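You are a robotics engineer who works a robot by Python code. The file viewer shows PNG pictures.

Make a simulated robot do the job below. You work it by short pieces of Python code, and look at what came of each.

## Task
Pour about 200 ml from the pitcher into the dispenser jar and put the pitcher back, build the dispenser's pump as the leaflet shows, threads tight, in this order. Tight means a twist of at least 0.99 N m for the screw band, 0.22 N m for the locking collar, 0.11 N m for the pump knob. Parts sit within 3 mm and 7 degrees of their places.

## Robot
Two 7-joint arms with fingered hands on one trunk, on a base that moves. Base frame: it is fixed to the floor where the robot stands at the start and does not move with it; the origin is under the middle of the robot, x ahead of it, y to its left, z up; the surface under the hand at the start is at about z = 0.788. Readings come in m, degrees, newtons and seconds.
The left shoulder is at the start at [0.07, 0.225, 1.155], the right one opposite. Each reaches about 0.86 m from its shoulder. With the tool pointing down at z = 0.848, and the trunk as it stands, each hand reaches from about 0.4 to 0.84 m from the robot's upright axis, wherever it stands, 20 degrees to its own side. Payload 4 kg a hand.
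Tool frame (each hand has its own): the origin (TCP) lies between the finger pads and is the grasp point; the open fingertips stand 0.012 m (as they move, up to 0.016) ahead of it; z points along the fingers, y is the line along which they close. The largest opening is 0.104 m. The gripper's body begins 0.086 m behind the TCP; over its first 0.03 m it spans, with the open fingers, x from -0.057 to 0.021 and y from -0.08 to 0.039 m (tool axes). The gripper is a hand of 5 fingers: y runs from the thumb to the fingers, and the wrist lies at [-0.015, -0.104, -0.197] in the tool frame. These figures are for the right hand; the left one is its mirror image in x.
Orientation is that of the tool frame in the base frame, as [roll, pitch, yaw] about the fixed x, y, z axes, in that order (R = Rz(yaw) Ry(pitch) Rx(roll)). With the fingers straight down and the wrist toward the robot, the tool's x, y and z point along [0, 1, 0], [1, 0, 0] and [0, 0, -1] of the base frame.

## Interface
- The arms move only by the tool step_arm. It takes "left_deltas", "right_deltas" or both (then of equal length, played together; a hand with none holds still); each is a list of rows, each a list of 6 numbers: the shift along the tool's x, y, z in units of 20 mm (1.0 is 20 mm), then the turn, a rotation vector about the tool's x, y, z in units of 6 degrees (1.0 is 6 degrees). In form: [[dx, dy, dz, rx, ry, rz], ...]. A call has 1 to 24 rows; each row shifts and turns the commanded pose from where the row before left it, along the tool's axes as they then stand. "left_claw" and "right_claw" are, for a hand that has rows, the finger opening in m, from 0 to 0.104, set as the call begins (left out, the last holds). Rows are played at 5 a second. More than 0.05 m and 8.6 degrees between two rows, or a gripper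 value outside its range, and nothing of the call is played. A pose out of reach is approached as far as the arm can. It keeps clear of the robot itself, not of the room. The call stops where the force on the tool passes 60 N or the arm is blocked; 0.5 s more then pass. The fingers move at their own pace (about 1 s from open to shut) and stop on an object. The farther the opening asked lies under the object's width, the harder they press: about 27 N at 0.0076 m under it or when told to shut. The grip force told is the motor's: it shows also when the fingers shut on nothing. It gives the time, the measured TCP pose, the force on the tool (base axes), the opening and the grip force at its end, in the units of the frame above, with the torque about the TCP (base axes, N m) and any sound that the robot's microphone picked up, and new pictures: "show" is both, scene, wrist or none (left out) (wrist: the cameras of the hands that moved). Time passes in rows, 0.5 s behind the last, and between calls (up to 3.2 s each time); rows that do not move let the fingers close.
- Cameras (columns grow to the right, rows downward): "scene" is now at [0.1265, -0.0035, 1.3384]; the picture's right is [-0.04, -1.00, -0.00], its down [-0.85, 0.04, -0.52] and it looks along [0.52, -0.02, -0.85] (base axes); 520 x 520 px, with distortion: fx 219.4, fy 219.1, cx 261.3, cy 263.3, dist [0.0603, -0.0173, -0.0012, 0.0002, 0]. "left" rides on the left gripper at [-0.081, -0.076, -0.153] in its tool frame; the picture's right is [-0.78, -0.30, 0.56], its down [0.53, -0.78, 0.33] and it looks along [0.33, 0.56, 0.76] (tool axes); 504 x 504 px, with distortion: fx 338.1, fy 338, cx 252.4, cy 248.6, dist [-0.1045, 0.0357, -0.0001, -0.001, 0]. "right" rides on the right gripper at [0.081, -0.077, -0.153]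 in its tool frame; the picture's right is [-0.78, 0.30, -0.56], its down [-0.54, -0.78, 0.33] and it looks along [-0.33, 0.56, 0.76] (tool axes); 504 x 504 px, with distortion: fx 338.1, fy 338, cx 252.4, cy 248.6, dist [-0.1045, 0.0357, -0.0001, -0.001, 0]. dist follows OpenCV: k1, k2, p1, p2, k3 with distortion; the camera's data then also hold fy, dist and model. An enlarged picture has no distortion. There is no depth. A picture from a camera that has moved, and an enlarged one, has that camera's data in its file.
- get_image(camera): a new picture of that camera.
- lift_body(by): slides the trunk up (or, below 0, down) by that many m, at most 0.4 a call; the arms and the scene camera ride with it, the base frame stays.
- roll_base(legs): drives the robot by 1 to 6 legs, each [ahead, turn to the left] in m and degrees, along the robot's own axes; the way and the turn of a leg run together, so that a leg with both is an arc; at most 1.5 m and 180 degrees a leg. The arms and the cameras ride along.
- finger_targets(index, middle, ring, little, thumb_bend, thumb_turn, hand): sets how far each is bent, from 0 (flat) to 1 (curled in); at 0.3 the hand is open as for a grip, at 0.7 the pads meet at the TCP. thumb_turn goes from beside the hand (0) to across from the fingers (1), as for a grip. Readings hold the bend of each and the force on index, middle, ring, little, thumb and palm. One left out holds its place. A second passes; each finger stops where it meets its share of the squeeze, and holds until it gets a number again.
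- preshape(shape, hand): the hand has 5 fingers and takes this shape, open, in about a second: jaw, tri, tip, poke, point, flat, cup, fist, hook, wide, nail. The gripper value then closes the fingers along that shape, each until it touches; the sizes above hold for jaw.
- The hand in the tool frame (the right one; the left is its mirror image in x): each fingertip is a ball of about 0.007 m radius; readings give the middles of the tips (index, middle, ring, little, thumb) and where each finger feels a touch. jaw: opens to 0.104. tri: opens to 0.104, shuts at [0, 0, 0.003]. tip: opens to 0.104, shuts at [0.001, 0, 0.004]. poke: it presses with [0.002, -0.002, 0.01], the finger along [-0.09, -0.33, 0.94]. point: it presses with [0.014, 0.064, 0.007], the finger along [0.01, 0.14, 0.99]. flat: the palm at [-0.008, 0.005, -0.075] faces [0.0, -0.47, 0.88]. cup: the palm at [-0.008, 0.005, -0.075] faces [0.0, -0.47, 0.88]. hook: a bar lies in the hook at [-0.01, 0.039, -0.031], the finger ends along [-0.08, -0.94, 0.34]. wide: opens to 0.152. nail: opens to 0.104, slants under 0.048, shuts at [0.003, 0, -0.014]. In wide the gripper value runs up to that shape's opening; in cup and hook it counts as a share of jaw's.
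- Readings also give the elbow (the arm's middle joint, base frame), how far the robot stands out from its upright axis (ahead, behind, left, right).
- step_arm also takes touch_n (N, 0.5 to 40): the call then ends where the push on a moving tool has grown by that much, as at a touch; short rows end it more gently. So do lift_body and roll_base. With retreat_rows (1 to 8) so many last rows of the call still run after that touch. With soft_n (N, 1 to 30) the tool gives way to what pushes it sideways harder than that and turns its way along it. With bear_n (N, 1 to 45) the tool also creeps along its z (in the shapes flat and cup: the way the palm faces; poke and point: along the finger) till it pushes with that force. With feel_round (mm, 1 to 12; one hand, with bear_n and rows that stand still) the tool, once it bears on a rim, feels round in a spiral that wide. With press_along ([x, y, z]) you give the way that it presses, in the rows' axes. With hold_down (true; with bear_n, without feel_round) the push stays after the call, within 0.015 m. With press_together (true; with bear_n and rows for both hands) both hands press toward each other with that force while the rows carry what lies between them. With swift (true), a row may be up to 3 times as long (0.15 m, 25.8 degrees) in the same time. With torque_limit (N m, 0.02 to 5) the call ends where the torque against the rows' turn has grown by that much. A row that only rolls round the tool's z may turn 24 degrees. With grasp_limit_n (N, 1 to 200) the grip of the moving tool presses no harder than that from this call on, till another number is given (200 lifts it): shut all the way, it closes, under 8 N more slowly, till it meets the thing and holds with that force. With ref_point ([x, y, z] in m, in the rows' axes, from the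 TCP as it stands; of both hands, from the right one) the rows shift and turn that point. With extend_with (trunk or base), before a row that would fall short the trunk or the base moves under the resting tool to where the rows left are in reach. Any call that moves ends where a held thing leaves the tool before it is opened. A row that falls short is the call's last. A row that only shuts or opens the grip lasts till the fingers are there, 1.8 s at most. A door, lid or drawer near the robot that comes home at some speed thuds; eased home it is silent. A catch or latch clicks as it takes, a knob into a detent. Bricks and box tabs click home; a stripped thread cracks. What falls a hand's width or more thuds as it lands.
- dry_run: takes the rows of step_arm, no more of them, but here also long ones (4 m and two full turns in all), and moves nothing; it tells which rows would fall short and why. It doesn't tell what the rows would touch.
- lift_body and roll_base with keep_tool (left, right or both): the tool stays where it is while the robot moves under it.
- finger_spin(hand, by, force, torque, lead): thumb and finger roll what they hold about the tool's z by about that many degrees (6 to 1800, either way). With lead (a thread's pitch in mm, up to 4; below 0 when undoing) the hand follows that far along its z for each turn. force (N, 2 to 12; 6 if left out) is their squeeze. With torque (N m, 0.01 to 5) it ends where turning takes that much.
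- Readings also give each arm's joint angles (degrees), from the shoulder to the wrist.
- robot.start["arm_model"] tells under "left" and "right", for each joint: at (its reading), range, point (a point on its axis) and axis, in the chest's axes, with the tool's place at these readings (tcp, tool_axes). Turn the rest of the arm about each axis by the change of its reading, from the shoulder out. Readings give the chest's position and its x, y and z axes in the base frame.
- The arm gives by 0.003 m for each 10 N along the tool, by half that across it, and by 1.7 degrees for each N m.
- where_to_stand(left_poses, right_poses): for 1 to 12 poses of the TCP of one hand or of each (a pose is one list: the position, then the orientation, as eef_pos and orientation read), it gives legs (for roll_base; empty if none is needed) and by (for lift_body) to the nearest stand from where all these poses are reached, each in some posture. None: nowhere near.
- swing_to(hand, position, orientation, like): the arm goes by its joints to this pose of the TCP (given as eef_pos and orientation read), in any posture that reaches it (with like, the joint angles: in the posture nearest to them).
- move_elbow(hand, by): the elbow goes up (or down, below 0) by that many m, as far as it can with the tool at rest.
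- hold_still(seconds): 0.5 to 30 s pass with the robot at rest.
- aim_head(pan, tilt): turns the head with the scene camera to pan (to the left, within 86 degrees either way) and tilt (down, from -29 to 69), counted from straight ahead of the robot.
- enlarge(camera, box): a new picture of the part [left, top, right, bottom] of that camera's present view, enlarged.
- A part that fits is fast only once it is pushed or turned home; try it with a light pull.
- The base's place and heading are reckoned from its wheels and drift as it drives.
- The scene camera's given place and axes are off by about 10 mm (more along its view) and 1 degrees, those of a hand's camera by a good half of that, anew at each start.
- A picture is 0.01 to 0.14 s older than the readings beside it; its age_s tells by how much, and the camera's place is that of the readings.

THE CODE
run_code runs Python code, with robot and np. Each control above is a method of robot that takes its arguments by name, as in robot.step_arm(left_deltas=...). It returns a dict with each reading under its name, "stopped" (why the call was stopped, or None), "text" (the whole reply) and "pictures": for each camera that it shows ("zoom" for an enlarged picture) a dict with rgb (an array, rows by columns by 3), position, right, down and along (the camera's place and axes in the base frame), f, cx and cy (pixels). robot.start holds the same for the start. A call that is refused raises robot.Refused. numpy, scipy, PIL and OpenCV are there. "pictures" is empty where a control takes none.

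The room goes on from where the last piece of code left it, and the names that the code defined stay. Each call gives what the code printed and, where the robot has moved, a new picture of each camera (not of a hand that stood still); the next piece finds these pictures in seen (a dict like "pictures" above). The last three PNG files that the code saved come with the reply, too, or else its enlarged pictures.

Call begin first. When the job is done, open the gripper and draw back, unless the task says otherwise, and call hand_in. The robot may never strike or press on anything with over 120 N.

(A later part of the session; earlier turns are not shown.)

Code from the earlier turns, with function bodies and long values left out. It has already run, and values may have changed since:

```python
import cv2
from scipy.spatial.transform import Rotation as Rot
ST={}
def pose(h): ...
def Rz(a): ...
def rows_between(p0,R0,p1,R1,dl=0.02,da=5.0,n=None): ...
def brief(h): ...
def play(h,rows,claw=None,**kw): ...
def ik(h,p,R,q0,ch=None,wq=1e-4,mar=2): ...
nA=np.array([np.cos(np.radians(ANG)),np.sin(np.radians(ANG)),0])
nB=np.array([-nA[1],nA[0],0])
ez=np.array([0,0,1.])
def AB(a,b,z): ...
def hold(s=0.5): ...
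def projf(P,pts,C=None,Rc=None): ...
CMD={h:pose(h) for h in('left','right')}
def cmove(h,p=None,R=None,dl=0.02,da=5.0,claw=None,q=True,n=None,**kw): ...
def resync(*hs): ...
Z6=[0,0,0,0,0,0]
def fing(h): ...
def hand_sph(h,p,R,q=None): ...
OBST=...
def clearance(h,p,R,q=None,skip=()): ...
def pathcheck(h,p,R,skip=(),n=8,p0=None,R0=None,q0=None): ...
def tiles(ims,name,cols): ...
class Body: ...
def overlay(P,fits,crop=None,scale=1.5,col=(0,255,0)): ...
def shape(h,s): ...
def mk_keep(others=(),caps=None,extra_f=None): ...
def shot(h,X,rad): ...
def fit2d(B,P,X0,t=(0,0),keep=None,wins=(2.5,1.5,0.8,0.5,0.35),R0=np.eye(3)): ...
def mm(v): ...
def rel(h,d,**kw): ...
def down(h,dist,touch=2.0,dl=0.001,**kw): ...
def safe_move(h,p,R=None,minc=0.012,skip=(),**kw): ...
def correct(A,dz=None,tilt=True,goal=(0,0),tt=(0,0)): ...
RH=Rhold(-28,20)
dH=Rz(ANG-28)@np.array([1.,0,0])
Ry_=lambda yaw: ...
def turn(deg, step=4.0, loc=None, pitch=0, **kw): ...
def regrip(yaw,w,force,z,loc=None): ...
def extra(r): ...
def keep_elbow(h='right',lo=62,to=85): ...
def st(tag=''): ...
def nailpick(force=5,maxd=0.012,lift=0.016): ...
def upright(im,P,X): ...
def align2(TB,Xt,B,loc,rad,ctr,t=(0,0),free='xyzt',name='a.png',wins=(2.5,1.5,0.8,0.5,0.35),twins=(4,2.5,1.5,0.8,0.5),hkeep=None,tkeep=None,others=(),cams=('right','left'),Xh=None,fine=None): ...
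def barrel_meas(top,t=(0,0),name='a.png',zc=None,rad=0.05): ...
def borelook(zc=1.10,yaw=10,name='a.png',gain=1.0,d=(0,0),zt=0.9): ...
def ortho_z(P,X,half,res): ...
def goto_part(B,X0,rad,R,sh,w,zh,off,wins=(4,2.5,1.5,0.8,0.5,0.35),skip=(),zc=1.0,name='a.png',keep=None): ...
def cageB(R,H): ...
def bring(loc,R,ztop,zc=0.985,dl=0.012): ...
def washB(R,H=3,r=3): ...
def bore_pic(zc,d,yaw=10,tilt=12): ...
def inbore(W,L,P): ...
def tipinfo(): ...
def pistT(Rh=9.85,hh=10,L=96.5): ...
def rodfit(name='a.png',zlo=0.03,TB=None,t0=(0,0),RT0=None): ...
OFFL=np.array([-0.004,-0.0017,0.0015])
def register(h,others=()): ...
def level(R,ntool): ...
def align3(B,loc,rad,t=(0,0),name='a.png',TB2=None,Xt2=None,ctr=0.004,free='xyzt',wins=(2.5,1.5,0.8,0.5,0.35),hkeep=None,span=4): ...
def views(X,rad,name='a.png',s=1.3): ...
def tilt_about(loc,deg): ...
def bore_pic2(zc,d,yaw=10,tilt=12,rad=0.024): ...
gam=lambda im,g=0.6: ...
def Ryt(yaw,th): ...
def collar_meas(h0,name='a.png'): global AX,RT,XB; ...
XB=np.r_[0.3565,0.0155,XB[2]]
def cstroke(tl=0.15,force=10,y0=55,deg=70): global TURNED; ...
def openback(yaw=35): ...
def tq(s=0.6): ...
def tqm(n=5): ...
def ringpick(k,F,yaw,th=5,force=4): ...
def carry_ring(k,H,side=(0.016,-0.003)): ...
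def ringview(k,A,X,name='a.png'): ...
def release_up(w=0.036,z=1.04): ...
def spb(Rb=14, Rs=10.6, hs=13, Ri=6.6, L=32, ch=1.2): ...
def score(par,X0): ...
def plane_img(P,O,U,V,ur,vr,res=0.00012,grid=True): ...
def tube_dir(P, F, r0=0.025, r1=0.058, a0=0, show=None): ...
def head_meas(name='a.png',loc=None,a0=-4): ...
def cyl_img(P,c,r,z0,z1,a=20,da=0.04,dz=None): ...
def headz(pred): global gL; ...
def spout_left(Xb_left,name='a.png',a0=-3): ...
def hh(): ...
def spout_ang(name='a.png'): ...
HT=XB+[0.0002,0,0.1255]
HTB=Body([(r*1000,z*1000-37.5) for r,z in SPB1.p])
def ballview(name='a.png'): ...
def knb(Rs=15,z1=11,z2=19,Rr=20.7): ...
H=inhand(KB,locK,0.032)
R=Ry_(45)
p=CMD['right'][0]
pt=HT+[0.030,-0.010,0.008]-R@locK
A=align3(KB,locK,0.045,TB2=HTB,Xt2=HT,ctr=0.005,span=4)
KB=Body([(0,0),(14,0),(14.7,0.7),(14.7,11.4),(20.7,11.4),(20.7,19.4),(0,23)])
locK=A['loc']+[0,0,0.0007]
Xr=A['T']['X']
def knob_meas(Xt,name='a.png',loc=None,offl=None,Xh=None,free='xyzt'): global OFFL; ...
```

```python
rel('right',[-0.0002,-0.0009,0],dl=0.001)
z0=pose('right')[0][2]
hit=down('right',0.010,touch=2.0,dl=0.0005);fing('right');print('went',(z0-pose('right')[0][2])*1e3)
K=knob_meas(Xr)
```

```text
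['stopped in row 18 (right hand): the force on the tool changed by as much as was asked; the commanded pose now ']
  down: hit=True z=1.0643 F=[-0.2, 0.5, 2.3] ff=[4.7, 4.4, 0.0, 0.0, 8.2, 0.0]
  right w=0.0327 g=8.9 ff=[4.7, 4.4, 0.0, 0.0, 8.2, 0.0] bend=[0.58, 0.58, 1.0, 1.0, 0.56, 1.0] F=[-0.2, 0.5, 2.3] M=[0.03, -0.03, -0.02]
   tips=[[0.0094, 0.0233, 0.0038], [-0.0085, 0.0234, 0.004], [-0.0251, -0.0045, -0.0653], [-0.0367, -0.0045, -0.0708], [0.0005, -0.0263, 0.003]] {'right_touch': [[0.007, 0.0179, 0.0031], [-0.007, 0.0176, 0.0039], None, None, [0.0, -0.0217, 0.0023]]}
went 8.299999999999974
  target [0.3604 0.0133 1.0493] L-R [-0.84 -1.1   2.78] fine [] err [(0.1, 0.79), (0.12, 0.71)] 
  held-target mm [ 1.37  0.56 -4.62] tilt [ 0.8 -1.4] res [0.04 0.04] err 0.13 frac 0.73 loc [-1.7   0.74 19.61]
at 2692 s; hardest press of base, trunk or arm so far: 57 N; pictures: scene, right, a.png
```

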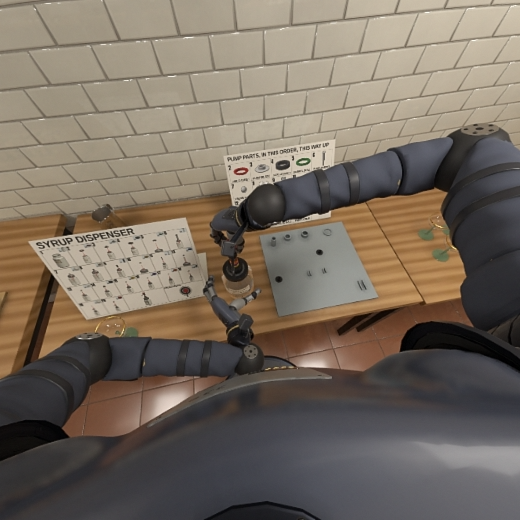

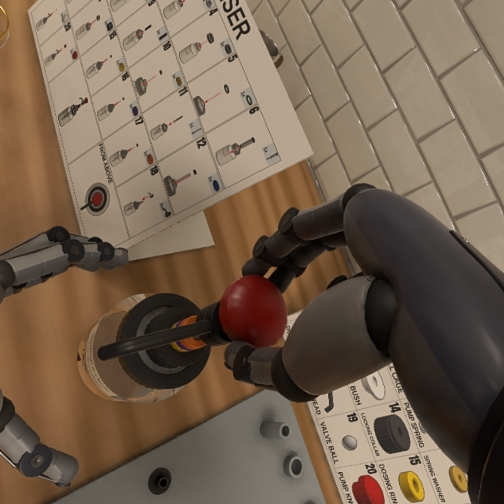

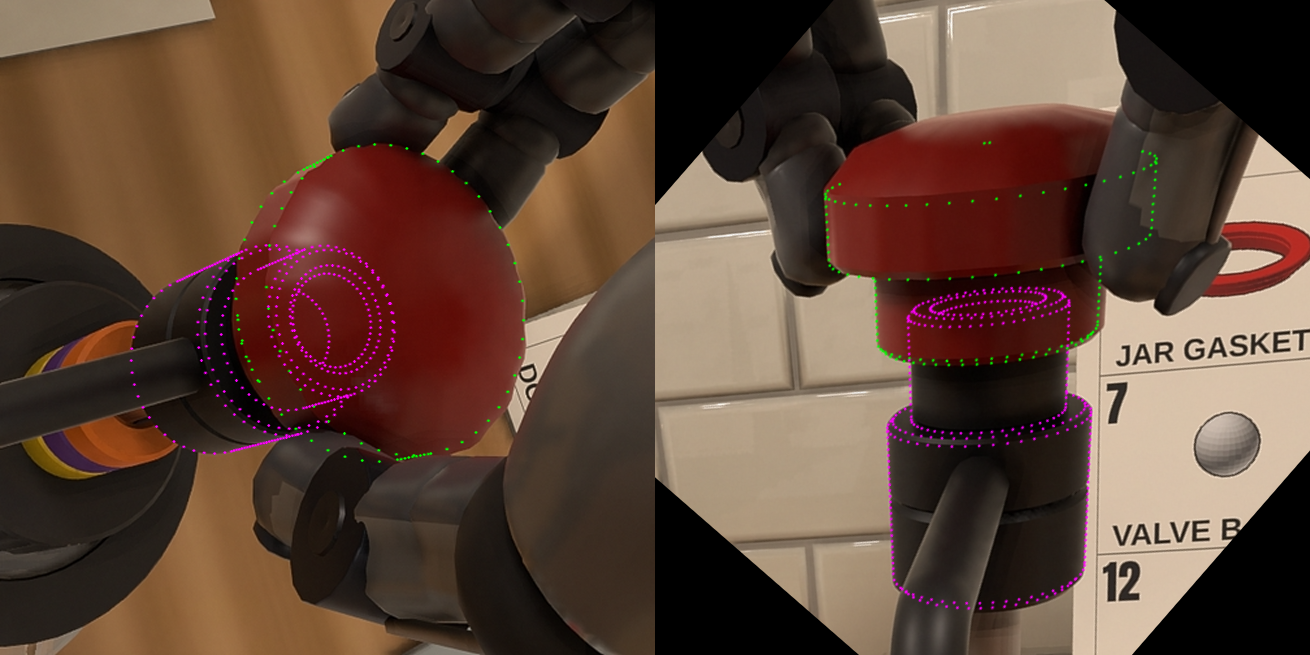

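```python
rel('right',[0.0011,0.0003,0],dl=0.001);hold();print(ST['right_wrist_force'])
am=robot.start['arm_model']['left'];print(am['range'],ST['left_joint angles'])
XLt=np.array([0.3600,0.0125,1.052])
ur=Rz(-4.5)@-nA;PT=XLt+ur*0.069-[0,0,0.026]
for hd in(0,5,10,15):
  for pitch in(0,8):
    RL=Rz(hd)@RH@Rot.from_euler('y',pitch,degrees=True).as_matrix();p=PT-RL@[0,0,0.0035]
    w,e,q=pathcheck('left',p-0.03*RL[:,2],RL,skip=('tube1','tube2','jar','top','top2'));q2,e2=ik('left',p,RL,q)
    cl=[]
    for yaw in(55,30,5,-15):
        Rr=Ry_(yaw);pr=np.r_[XB[:2],1.056];qr,_=ik('right',pr,Rr,np.array(ST['right_joint angles']));X1,r1=hand_sph('right',pr,Rr,qr);X2,r2=hand_sph('left',p,RL,q2)
        cl.append(round(float((np.linalg.norm(X1[:,None]-X2[None],axis=2)-r1[:,None]-r2[None]).min()),3))
    print(hd,pitch,RL[:,2].round(2),w,e,round(e2,4),q2.round(),cl)
```

```text
[0.1, -0.2, 0.5]
[[-66.0, 170.0], [-23.0, 147.0], [-147.0, 147.0], [2.0, 144.0], [-164.0, 164.0], [-115.0, 115.0], [-172.0, 172.0]] [32.4, 16.8, -108.5, 101.7, -41.7, -108.2, -172.3]
0 0 [ 0.9  -0.26 -0.34] (np.float64(0.045), 'rod') 0.0342 0.0246 [  43.   19. -115.  115.  -36. -113. -170.] [0.049, 0.037, 0.044, 0.029]
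0 8 [ 0.85 -0.25 -0.47] (np.float64(0.044), 'rod') 0.0424 0.0313 [  51.   18. -117.  120.  -21. -113. -170.] [0.032, 0.037, 0.043, 0.029]
5 0 [ 0.92 -0.18 -0.34] (np.float64(0.045), 'rod') 0.0442 0.0344 [  39.   18. -110.  112.  -39. -113. -170.] [0.045, 0.034, 0.043, 0.029]
5 8 [ 0.87 -0.17 -0.47] (np.float64(0.045), 'rod') 0.0536 0.0419 [  47.   18. -113.  118.  -23. -113. -170.] [0.03, 0.034, 0.041, 0.029]
10 0 [ 0.93 -0.1  -0.34] (np.float64(0.045), 'rod') 0.0534 0.0434 [  34.   17. -105.  109.  -42. -113. -170.] [0.041, 0.031, 0.042, 0.03]
10 8 [ 0.88 -0.1  -0.47] (np.float64(0.045), 'rod') 0.0642 0.0522 [  43.   18. -109.  116.  -26. -113. -170.] [0.029, 0.031, 0.039, 0.03]
15 0 [ 0.94 -0.02 -0.34] (np.float64(0.046), 'rod') 0.0612 0.0514 [  28.   15. -100.  105.  -47. -113. -170.] [0.037, 0.028, 0.041, 0.031]
15 8 [ 0.88 -0.02 -0.47] (np.float64(0.045), 'rod') 0.074 0.0619 [  37.   17. -104.  113.  -30. -113. -170.] [0.029, 0.028, 0.038, 0.031]
at 2694 s; hardest press of base, trunk or arm so far: 57 N; pictures: scene
```

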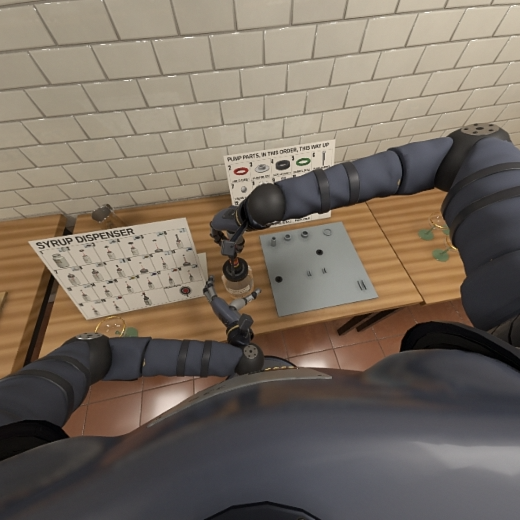

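```python
res=[]
ql=np.array(ST['left_joint angles'])
RY=[]
for yaw in(55,30,5,-15):
    Rr=Ry_(yaw);pr=np.r_[XB[:2],1.056];qr,_=ik('right',pr,Rr,np.array(ST['right_joint angles']));RY.append(hand_sph('right',pr,Rr,qr))
for hd in(0,-10,-20,-30):
  for pitch in(-20,-10,0):
    for roll in(-20,0,20):
      RL=Rz(hd)@RH@Rot.from_euler('y',pitch,degrees=True).as_matrix()@Rot.from_euler('z',roll,degrees=True).as_matrix();p=PT-RL@[0,0,0.0035]
      q1,e1=ik('left',p-0.03*RL[:,2],RL,ql);q2,e2=ik('left',p,RL,q1)
      X2,r2=hand_sph('left',p,RL,q2)
      cl=min(float((np.linalg.norm(X1[:,None]-X2[None],axis=2)-r1[:,None]-r2[None]).min()) for X1,r1 in RY)
      print(hd,pitch,roll,RL[:,2].round(2),round(e1,4),round(e2,4),q1.round(),round(cl,3),clearance('left',p,RL,q2,('tube1','tube2','other')))
```

```text
0 -20 -20 [ 0.96 -0.28 -0.  ] 0.0 0.0 [  29.   20. -109.  112.  -53. -112. -153.] 0.028 (np.float64(0.033), 'jar')
0 -20 0 [ 0.96 -0.28 -0.  ] 0.0 0.0 [  26.   19. -108.  105.  -66. -113. -168.] 0.029 (np.float64(0.046), 'rod')
0 -20 20 [ 0.96 -0.28 -0.  ] 0.0306 0.0258 [  29.   19. -113.   94.  -74. -113. -170.] 0.019 (np.float64(0.044), 'rod')
0 -10 -20 [ 0.95 -0.27 -0.17] 0.0 0.0 [  28.   21. -104.  119.  -46. -113. -164.] 0.026 (np.float64(0.038), 'jar')
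0 -10 0 [ 0.95 -0.27 -0.17] 0.0176 0.0106 [  32.   21. -112.  112.  -56. -113. -170.] 0.029 (np.float64(0.045), 'rod')
0 -10 20 [ 0.95 -0.27 -0.17] 0.049 0.0409 [  39.   21. -123.  105.  -61. -113. -170.] 0.018 (np.float64(0.039), 'rod')
0 0 -20 [ 0.9  -0.26 -0.34] 0.0109 0.0025 [  29.   21. -100.  124.  -38. -113. -170.] 0.024 (np.float64(0.045), 'jar')
0 0 0 [ 0.9  -0.26 -0.34] 0.0342 0.0246 [  41.   23. -116.  120.  -41. -113. -170.] 0.029 (np.float64(0.044), 'rod')
0 0 20 [ 0.9  -0.26 -0.34] 0.0587 0.0477 [  54.   20. -133.  117.  -41. -113. -170.] 0.019 (np.float64(0.035), 'rod')
-10 -20 -20 [ 0.9  -0.44 -0.  ] 0.0 0.0 [  35.   26. -115.  117.  -52. -104. -150.] 0.035 (np.float64(0.029), 'jar')
-10 -20 0 [ 0.9  -0.44 -0.  ] 0.0 0.0 [  36.   23. -119.  109.  -62. -110. -162.] 0.028 (np.float64(0.036), 'rod')
-10 -20 20 [ 0.9  -0.44 -0.  ] 0.012 0.0075 [  39.   22. -125.  101.  -70. -113. -170.] 0.018 (np.float64(0.035), 'rod')
-10 -10 -20 [ 0.88 -0.43 -0.17] 0.0 0.0 [  36.   27. -111.  123.  -43. -106. -160.] 0.032 (np.float64(0.035), 'jar')
-10 -10 0 [ 0.88 -0.43 -0.17] 0.0 0.0 [  40.   24. -120.  117.  -52. -112. -170.] 0.028 (np.float64(0.035), 'rod')
-10 -10 20 [ 0.88 -0.43 -0.17] 0.0274 0.02 [  49.   22. -133.  110.  -57. -113. -170.] 0.018 (np.float64(0.03), 'rod')
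-10 0 -20 [ 0.84 -0.41 -0.34] 0.0 0.0 [  38.   26. -108.  128.  -32. -110. -169.] 0.023 (np.float64(0.04), 'rod')
-10 0 0 [ 0.84 -0.41 -0.34] 0.0122 0.0036 [  50.   23. -124.  124.  -37. -113. -170.] 0.028 (np.float64(0.034), 'rod')
-10 0 20 [ 0.84 -0.41 -0.34] 0.0351 0.0254 [  61.   19. -140.  120.  -40. -113. -170.] 0.019 (np.float64(0.026), 'rod')
-20 -20 -20 [ 0.81 -0.59 -0.  ] 0.0 0.0 [  42.   32. -121.  119.  -53.  -94. -146.] 0.039 (np.float64(0.023), 'top')
-20 -20 0 [ 0.81 -0.59 -0.  ] 0.0 0.0 [  46.   26. -130.  112.  -59. -106. -155.] 0.028 (np.float64(0.026), 'rod')
-20 -20 20 [ 0.81 -0.59 -0.  ] 0.0 0.0 [  45.   25. -131.  104.  -70. -108. -168.] 0.018 (np.float64(0.025), 'rod')
-20 -10 -20 [ 0.79 -0.58 -0.17] 0.0 0.0 [  42.   34. -116.  126.  -44.  -94. -158.] 0.038 (np.float64(0.028), 'rod')
-20 -10 0 [ 0.79 -0.58 -0.17] 0.0 0.0 [  44.   30. -123.  120.  -55. -100. -167.] 0.028 (np.float64(0.025), 'rod')
-20 -10 20 [ 0.79 -0.58 -0.17] 0.0042 0.0 [  56.   21. -142.  113.  -56. -113. -170.] 0.018 (np.float64(0.021), 'rod')
-20 0 -20 [ 0.76 -0.55 -0.34] 0.0 0.0 [  43.   33. -112.  131.  -32.  -98. -169.] 0.02 (np.float64(0.031), 'rod')
-20 0 0 [ 0.76 -0.55 -0.34] 0.0 0.0 [  55.   26. -130.  127.  -38. -107. -170.] 0.028 (np.float64(0.024), 'rod')
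-20 0 20 [ 0.76 -0.55 -0.34] 0.0135 0.003 [  64.   18. -145.  121.  -42. -113. -170.] 0.019 (np.float64(0.017), 'rod')
-30 -20 -20 [ 0.69 -0.72 -0.  ] 0.0 0.0 [  51.   36. -128.  120.  -55.  -85. -140.] 0.04 (np.float64(0.016), 'rod')
-30 -20 0 [ 0.69 -0.72 -0.  ] 0.0 0.0 [  51.   31. -133.  113.  -64.  -95. -150.] 0.029 (np.float64(0.016), 'rod')
-30 -20 20 [ 0.69 -0.72 -0.  ] 0.0 0.0 [  49.   30. -133.  105.  -75.  -98. -162.] 0.019 (np.float64(0.016), 'rod')
-30 -10 -20 [ 0.68 -0.71 -0.17] 0.0 0.0 [  50.   39. -122.  127.  -44.  -82. -155.] 0.039 (np.float64(0.019), 'rod')
-30 -10 0 [ 0.68 -0.71 -0.17] 0.0 0.0 [  48.   37. -125.  121.  -59.  -86. -164.] 0.029 (np.float64(0.015), 'rod')
-30 -10 20 [ 0.68 -0.71 -0.17] 0.0 0.0 [  55.   31. -137.  114.  -66.  -97. -170.] 0.019 (np.float64(0.012), 'rod')
-30 0 -20 [ 0.65 -0.68 -0.34] 0.0 0.0 [  52.   39. -118.  133.  -31.  -85. -167.] 0.021 (np.float64(0.021), 'rod')
-30 0 0 [ 0.65 -0.68 -0.34] 0.0 0.0 [  59.   33. -132.  128.  -44.  -92. -170.] 0.028 (np.float64(0.014), 'rod')
-30 0 20 [ 0.65 -0.68 -0.34] 0.0134 0.0053 [  65.   27. -145.  120.  -54.  -98. -170.] 0.02 (np.float64(0.007), 'rod')
at 2694 s; hardest press of base, trunk or arm so far: 57 N; pictures: none, as the robot has not moved
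```

```python
RL=Rz(-14)@RH@Rot.from_euler('y',-20,degrees=True).as_matrix()@Rot.from_euler('z',-5,degrees=True).as_matrix()
resync('left');pl=CMD['left'][0]
r=cmove('left',pl-0.03*dH+0.022*nB,RH,dl=0.008,da=2);print(extra(r))
shape('left','tip');play('left',[Z6]*3,claw=0.04,grasp_limit_n=200);fing('left')
IDX=np.array(ST['left_fingertips'][0]);tt=np.cross(ur,ez);print(tt,IDX)
PT=XLt+ur*0.063-[0,0,0.0225]
pgoal=PT+tt*0.0115-RL@IDX;pre=pgoal+tt*0.008+ur*0.035
print(pgoal,pre,CMD['left'][0])
p1=np.r_[pre[:2],0.965]
print(pathcheck('left',p1,RL),pathcheck('left',pre,RL,p0=p1,R0=RL))
print(robot.dry_run(left_deltas=rows_between(*CMD['left'],p1,RL,n=3)+rows_between(p1,RL,pre,RL,n=3)+rows_between(pre,RL,pgoal,RL,n=2))['text'][:600])
```

```text
[]
  left w=0.0404 g=0.0 ff=[0.0, 0.0, 0.0, 0.0, 0.0, 0.0] bend=[0.54, 0.93, 0.95, 0.96, 0.55, 1.0] F=[-0.8, -0.2, 0.0] M=[0.01, 0.0, 0.0]
   tips=[[-0.0005, 0.0268, 0.0041], [0.0081, -0.0037, -0.0473], [0.0249, -0.0074, -0.0544], [0.036, -0.008, -0.0604], [0.0002, -0.0278, 0.0024]] {}
[-0.1271  0.9919  0.    ] [-0.0005  0.0268  0.0041]
[ 0.2791 -0.0051  1.0313] [ 0.2433 -0.0017  1.0313] [0.2643 0.0392 0.9581]
((np.float64(0.03), 'tube2'), np.float64(0.0), array([  30.,   21., -119.,   98.,  -63., -104., -151.])) ((np.float64(0.03), 'tube2'), np.float64(0.0), array([  34.,   23., -119.,  113.,  -63., -107., -161.]))
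every row is in reach
left fingertips at the last pose, as now bent (base frame): [[0.295, 0.016, 1.028], [0.235, 0.014, 1.022], [0.226, 0.014, 1.006], [0.22, 0.016, 0.995], [0.267, -0.031, 1.033]]
at 2698 s; hardest press of base, trunk or arm so far: 57 N; pictures: scene, left
```

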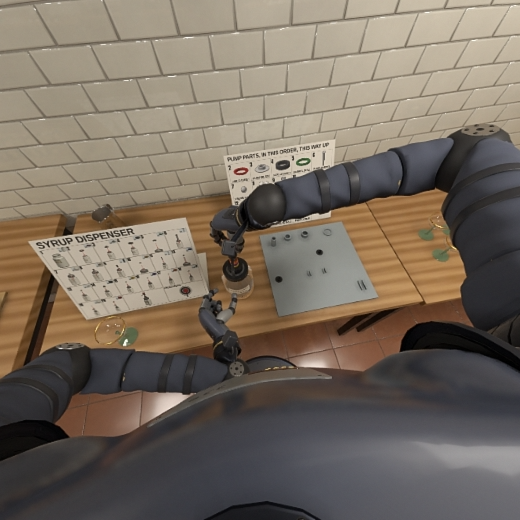

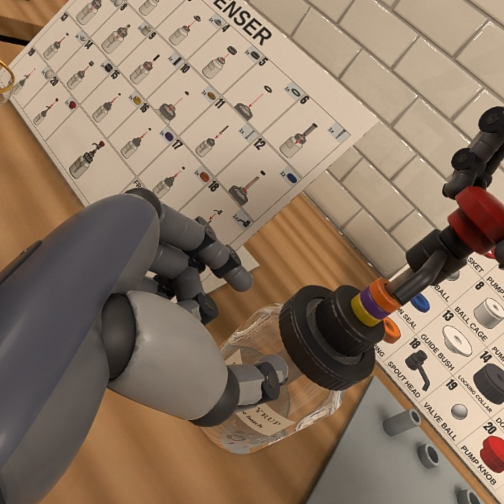

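```python
pre=pgoal+tt*0.010+ur*0.012;p1=np.r_[pre[:2],0.965]
r=cmove('left',p1,RL,dl=0.005,da=2,touch_n=6);print(extra(r));brief('left')
if not r['stopped']:
    r=cmove('left',pre,RL,dl=0.005,da=2,touch_n=5);print(extra(r));brief('left')
hold();brief('right')
Ps=views(PT-ur*0.012+tt*0.005,0.05)
```

```text
[]
left: t=2701.0 p=[0.2638 0.0021 0.9639] o=[-92.2, 85.0, -122.3] F=[0.5, 0.3, -1.4] M=[-0.03, -0.01, -0.01] w=0.0404 g=0.0 ff=[0.0, 0.0, 0.0, 0.1, 0.0, 0.1] q=[31.6, 21.5, -117.8, 97.8, -61.1, -101.0, -150.8] el=[0.0667, 0.2862, 1.1015]
[]
left: t=2704.2 p=[0.2651 0.0021 1.0311] o=[-93.9, 85.1, -124.0] F=[-0.4, 0.0, 0.0] M=[0.01, -0.03, 0.0] w=0.0404 g=0.0 ff=[0.1, 0.0, 0.1, 0.1, 0.0, 0.1] q=[36.0, 24.4, -117.2, 112.2, -60.4, -104.4, -160.7] el=[0.0812, 0.3037, 1.1171]
right: t=2704.7 p=[0.3605 0.0141 1.0644] o=[178.3, 0.0, 146.7] F=[-0.9, 0.4, 1.1] M=[0.0, 0.01, -0.01] w=0.0337 g=8.4 ff=[4.7, 4.8, 0.0, 0.0, 9.0, 0.0] q=[79.0, 32.8, -99.8, 117.0, 43.4, -53.7, 54.2] el=[0.3405, -0.3898, 1.3162]
at 2705 s; hardest press of base, trunk or arm so far: 57 N; pictures: scene, left, a.png
```

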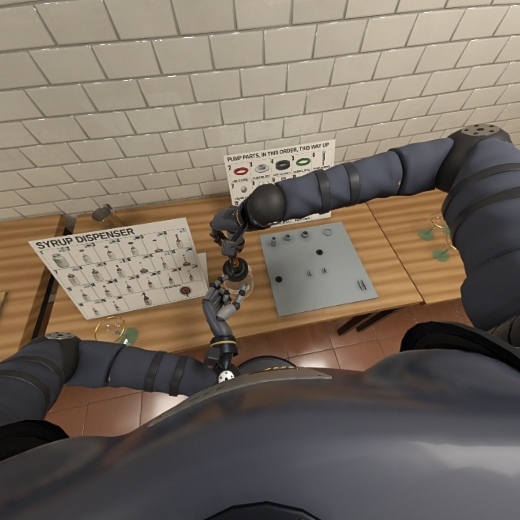

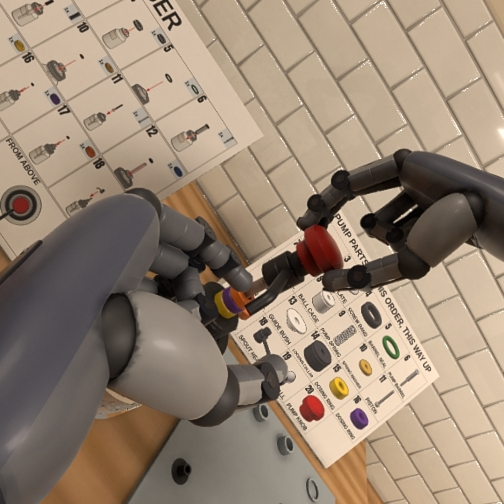

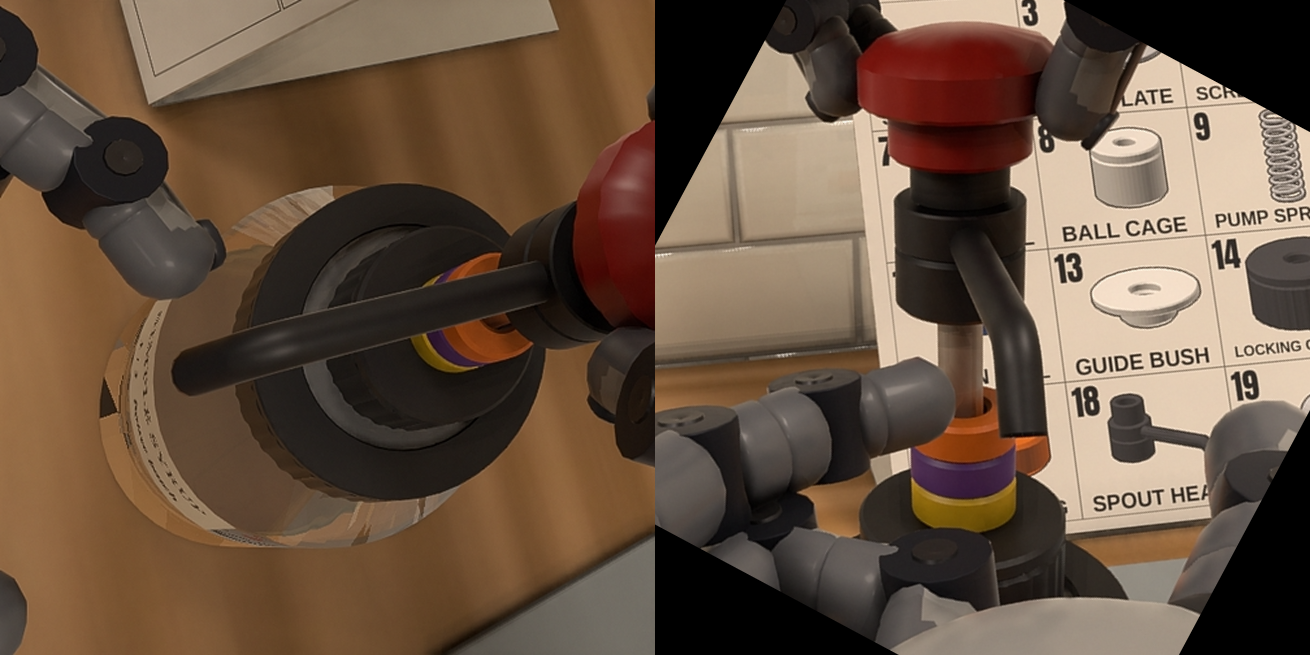

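```python
def rel_meas(name='a.png',aT=-4.5,pt=None):
    hold();Ps=[shot(h,PT-ur*0.022+tt*0.004,0.055) for h in('right','left')];G=[]
    KH=dict(B=KB,X=Xr-[0,0,0.005],R=np.eye(3))
    for P,X0 in zip(Ps,(Xr,XLt)):
        kp=mk_keep([dict(KH,X=X0-[0,0,KZ[0]*-1e-3])]);g=fit2d(HTB,P,X0,keep=kp,wins=(3,2,1.2,0.8,0.5,0.35));G.append(g)
    pl,Rl=pose('left');I=pl+Rl@np.array(ST['left_fingertips'][0]);ims=[]
    print('head R',G[0]['X'],'L',G[1]['X'],[round(g['frac'],2) for g in G],'index',I)
    u=Rz(aT)@-nA;t_=np.cross(u,ez);v=I-G[1]['X'];print('index rel head (left cam) r,t,z',mm(np.array([v@u,v@t_,v[2]])))
    for P,g in zip(Ps,G):
        im=overlay(P,[dict(B=HTB,X=g['X'],R=np.eye(3))],scale=1.6)
        cl=np.array([(r_,z_) for r_,z_ in[(15,-20.5),(25,-20.5),(35,-20.5),(45,-20.5),(55,-20.5),(60,-20.5),(63,-21),(66,-22.5),(70,-27.5),(74,-34)]])*1e-3
        for q in (projf(P,g['X']+cl[:,:1]*u+cl[:,1:]*ez)+0.5)*1.6: cv2.circle(im,(int(q[0]),int(q[1])),3,(255,0,255),-1)
        Ic=I-G[1]['X']+g['X'];q=(projf(P,Ic)[0]+0.5)*1.6;rr=0.007*P['f']/np.linalg.norm(Ic-P['position'])*1.6;cv2.circle(im,(int(q[0]),int(q[1])),int(rr),(0,200,255),1)
        ims.append(im if P['h']=='right' else upright(im,P,Xr))
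    tiles(ims,name,2);return G,I
KZ=[-4.6]
G,I=rel_meas()
```

```text
head R [0.3599 0.0134 1.053 ] L [0.3596 0.0121 1.0504] [0.77, 0.71] index [0.2819 0.0232 1.0291]
index rel head (left cam) r,t,z [ 75.65  20.88 -21.31]
at 2705 s; hardest press of base, trunk or arm so far: 57 N; pictures: scene, a.png
```

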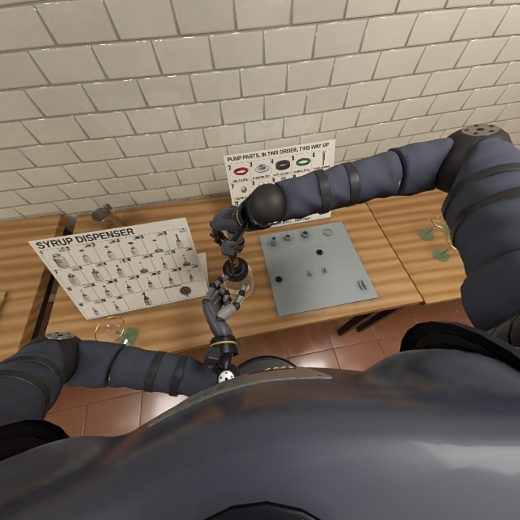

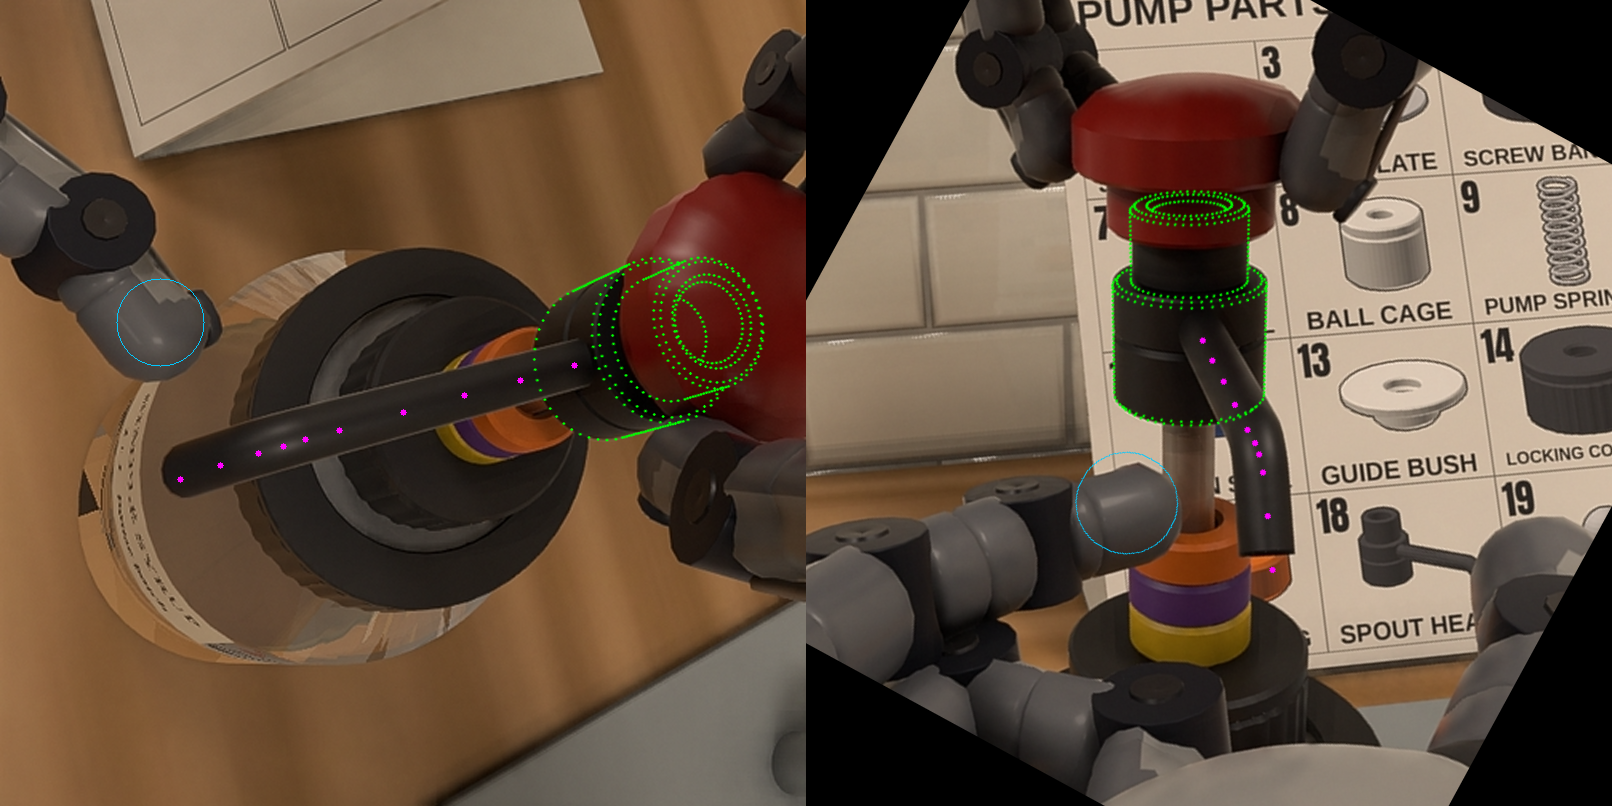

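```python
rel('left',-ur*0.009,dl=0.003,touch_n=3)
r=rel('left',-tt*0.0075,dl=0.001,touch_n=3);print(extra(r));fing('left')
G,I=rel_meas();brief('right')
```

```text
[]
  left w=0.0404 g=0.2 ff=[0.0, 0.0, 0.0, 0.0, 0.1, 0.1] bend=[0.54, 0.93, 0.95, 0.96, 0.55, 1.0] F=[0.2, 0.5, 0.0] M=[0.0, 0.0, 0.0]
   tips=[[-0.0005, 0.0268, 0.0041], [0.0081, -0.0037, -0.0473], [0.0249, -0.0074, -0.0544], [0.036, -0.008, -0.0604], [0.0002, -0.0278, 0.0024]] {}
head R [0.3599 0.0133 1.0531] L [0.3598 0.0118 1.0512] [0.76, 0.72] index [0.292  0.0171 1.0279]
index rel head (left cam) r,t,z [ 66.58  13.8  -23.3 ]
right: t=2708.6 p=[0.3604 0.0141 1.0646] o=[178.3, 0.0, 146.7] F=[-0.1, -0.1, 1.0] M=[0.0, -0.01, -0.01] w=0.0328 g=9.4 ff=[4.5, 4.3, 0.1, 0.0, 8.4, 0.1] q=[79.0, 32.8, -99.8, 117.0, 43.5, -53.7, 54.2] el=[0.3405, -0.3898, 1.3162]
at 2709 s; hardest press of base, trunk or arm so far: 57 N; pictures: scene, left, a.png
```

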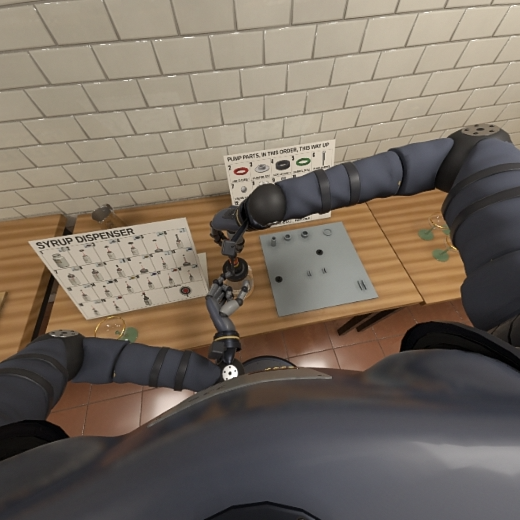

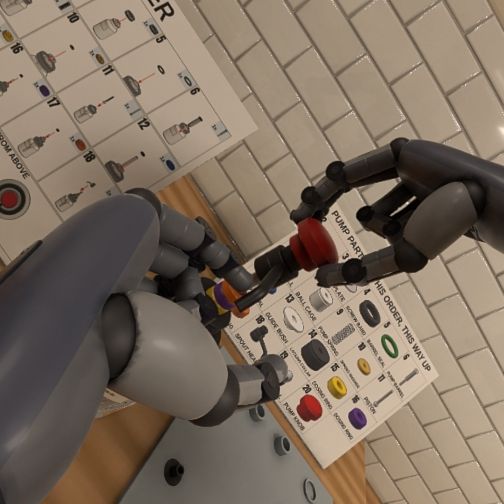

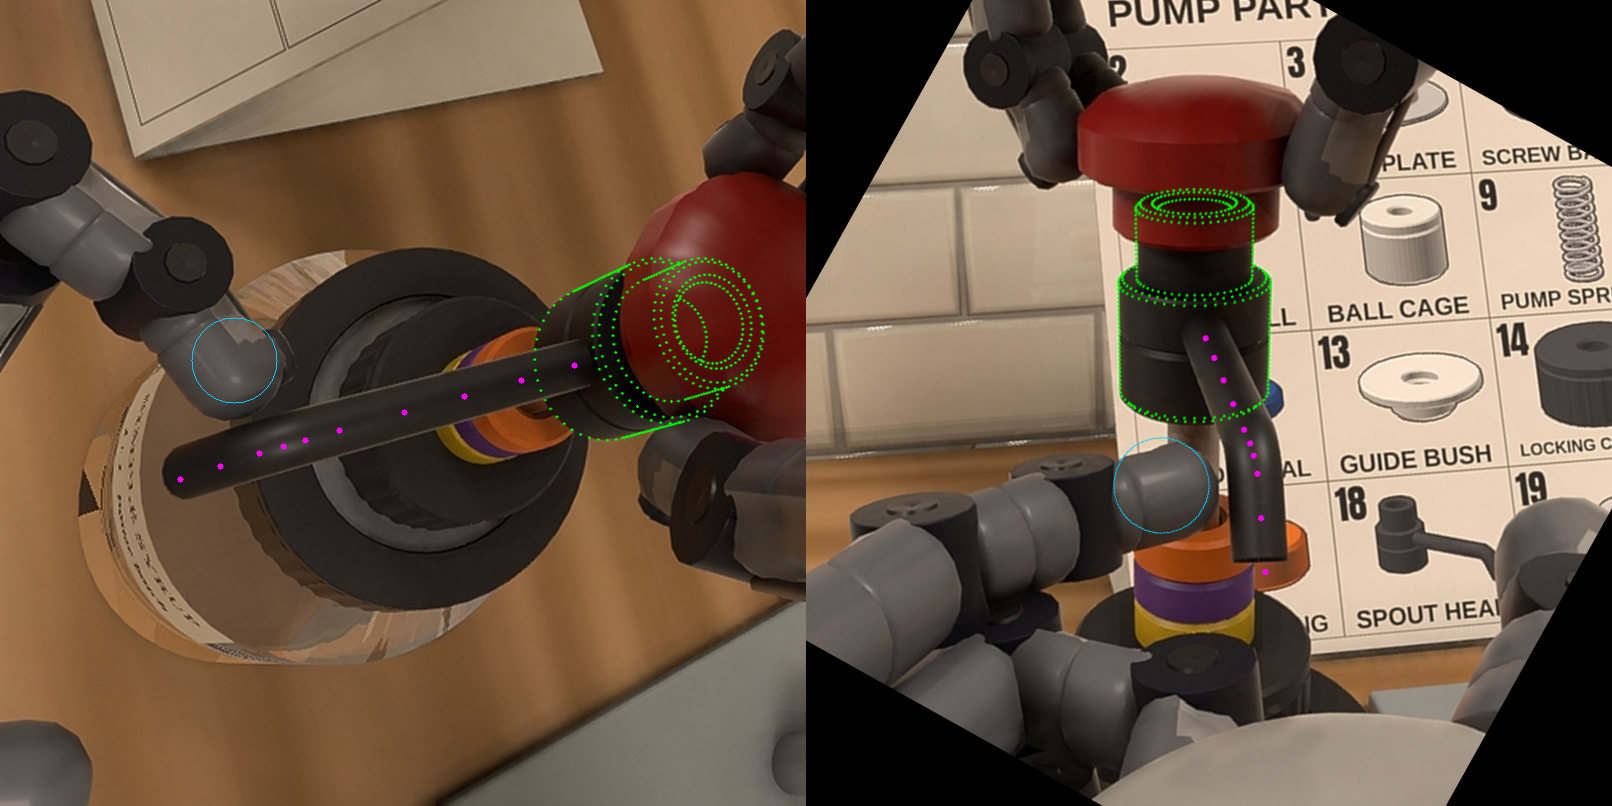

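```python
r=rel('left',-tt*0.002,dl=0.001,touch_n=3);print(extra(r))
LOC=np.array([0.0003,-0.0014,0.0172]);resync('right')
a,r=turn(50,step=4,loc=LOC,bear_n=2,torque_limit=0.09);KT=a
fing('right');fing('left')
def knob_h(name='a.png'):
    hold();P=shot('left',XLt-[0,0,0.006],0.04)
    kp=mk_keep([dict(B=KB,X=XLt+[0,0,KZ[0]*1e-3],R=np.eye(3))]);g=fit2d(HTB,P,XLt,keep=kp,wins=(3,2,1.2,0.8,0.5,0.35));C=[]
    for dz in(-1.5,0,1.5):
        try: k=fit2d(KB,P,g['X']+[0,0,(KZ[0]+dz)*1e-3],keep=mk_keep(),wins=(1.2,0.8,0.5,0.35));C.append((k['frac']-k['err'],k))
        except Exception as e: pass
    k=max(C,key=lambda c:c[0])[1];w=(k['X']-P['position']);s=((g['X']-P['position'])[:2]@w[:2])/(w[:2]@w[:2]);Xk=P['position']+w*s;d=Xk-g['X']
    print('  head',g['X'],'knob-head',mm(d),round(g['frac'],2),round(k['frac'],2),round(k['err'],2));KZ[0]=d[2]*1e3
    P2=shot('right',Xr-[0,0,0.01]+ur*0.03,0.06)
    tiles([cv2.resize(np.asarray(P2['rgb']),None,fx=1.3,fy=1.3),upright(overlay(P,[k,g],scale=1.3),P,XLt)],name,2);return d
d=knob_h();KH=[(KT,KZ[0])]
```

```text
[]
  turned 49.8 z=1.0639 F=[-0.2, -0.8, 2.6] M=[0.03, 0.02, 0.04] Ml=[0.02, -0.01, 0.02] ff=[4.8, 4.9, 0.1, 0.1, 9.3, 0.0]
  right w=0.0334 g=9.1 ff=[4.8, 4.9, 0.1, 0.1, 9.3, 0.0] bend=[0.57, 0.58, 1.0, 1.0, 0.55, 1.0] F=[-0.2, -0.8, 2.6] M=[0.03, 0.02, 0.04]
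   tips=[[0.0094, 0.0233, 0.0038], [-0.0085, 0.0234, 0.004], [-0.0251, -0.0045, -0.0653], [-0.0367, -0.0045, -0.0708], [-0.0001, -0.0268, 0.0027]] {'right_touch': [[0.0066, 0.0179, 0.0038], [-0.0072, 0.0189, 0.0046], None, None, [-0.0001, -0.0199, 0.0036]]}
  left w=0.0394 g=0.0 ff=[0.3, 0.1, 0.0, 0.0, 0.0, 0.0] bend=[0.54, 0.93, 0.95, 0.96, 0.55, 1.0] F=[-1.1, -0.1, 0.3] M=[0.02, -0.01, 0.02]
   tips=[[-0.0005, 0.0268, 0.0041], [0.0081, -0.0037, -0.0473], [0.0249, -0.0074, -0.0544], [0.036, -0.008, -0.0604], [0.0002, -0.0278, 0.0024]] {'left_touch': [[-0.0002, 0.0217, 0.0074], None, None, None, None]}
  head [0.3598 0.0118 1.0512] knob-head [-0.   -0.2  -4.88] 0.69 0.79 0.15
at 2713 s; hardest press of base, trunk or arm so far: 57 N; pictures: scene, right, a.png
```

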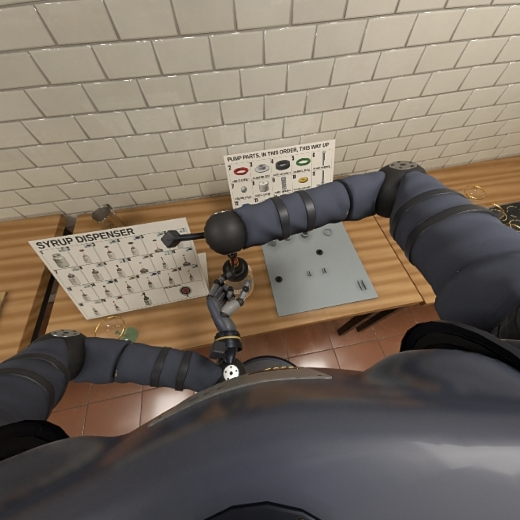

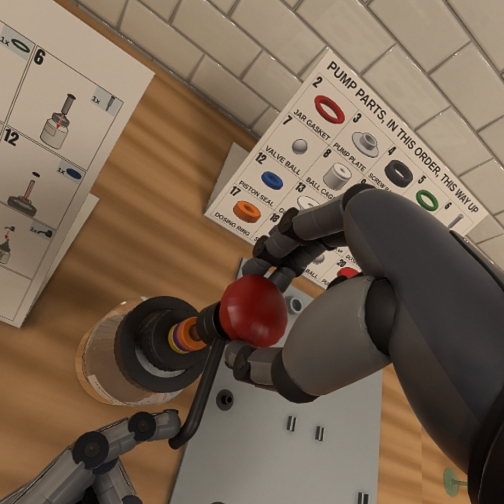

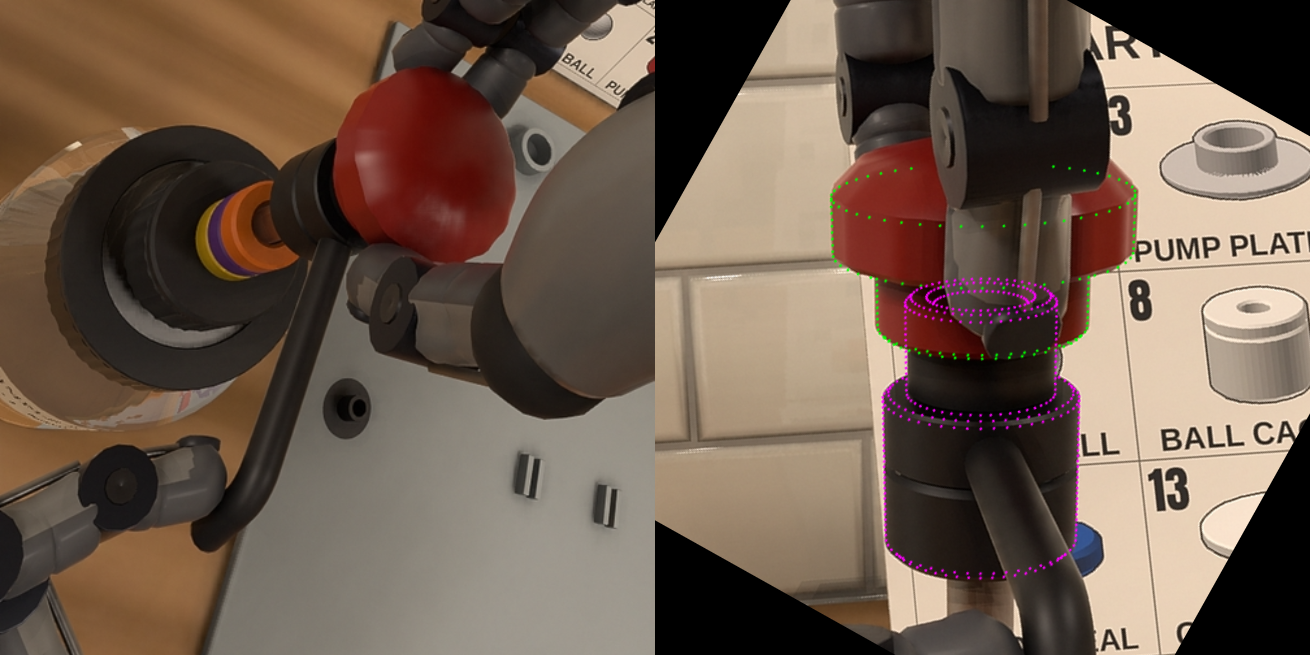

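```python
p,R=pose('right');AX=p+R@LOC;print(AX);ZK0=AX[2]-KZ[0]*1e-3;KP_=2.5e-3
def kstroke(tl=0.09,force=7,y0=55,deg=68,bear=None):
    global KT
    zb=ZK0+KH[-1][1]*1e-3-(KT-KH[-1][0])*KP_/360
    regrip(y0,0.052,force,zb);keep_elbow()
    play('right',[Z6]*4,claw=0.0,grasp_limit_n=force)
    kw=dict(bear_n=bear) if bear else dict(pitch=KP_)
    a,r=turn(deg,step=4,loc=LOC,torque_limit=tl,**kw);KT+=a;print('    left index',ST['left_finger forces'][0],ST['left_wrist_force'])
    return a,r
for i in range(2):
    a,r=kstroke(bear=2)
    if r['stopped']: break
d=knob_h();KH.append((KT,KZ[0]));print(KH)
```

```text
[0.3609 0.0134 1.0467]
  turned -60.0 z=1.0624 F=[0.9, 1.2, 0.1] M=[-0.03, 0.02, 0.0] Ml=[-0.03, 0.0, 0.02] ff=[0.0, 0.0, 0.0, 0.0, 0.1, 0.1]
  turned 68.2 z=1.0630 F=[0.1, -0.8, 1.1] M=[-0.04, 0.0, 0.01] Ml=[-0.04, -0.03, 0.01] ff=[5.0, 2.2, 0.0, 0.0, 7.6, 0.0]
    left index 0.5 [-0.2, 0.1, -0.8]
  turned -68.0 z=1.0622 F=[0.0, -1.1, -0.2] M=[0.03, 0.01, 0.0] Ml=[0.0, 0.01, 0.03] ff=[0.0, 0.0, 0.1, 0.0, 0.0, 0.0]
  turned 68.0 z=1.0616 F=[-0.1, 0.6, 2.8] M=[0.02, 0.03, 0.05] Ml=[-0.01, 0.0, 0.02] ff=[5.5, 2.5, 0.0, 0.0, 7.8, 0.1]
    left index 0.4 [-0.4, 0.1, 0.2]
  head [0.3601 0.0139 1.0523] knob-head [-0.    0.24 -5.79] 0.66 0.68 0.14
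[(np.float64(49.79999999999998), np.float64(-4.88181858203296)), (np.float64(185.9998874753199), np.float64(-5.793774815824104))]
at 2735 s; hardest press of base, trunk or arm so far: 57 N; pictures: scene, right, a.png
```

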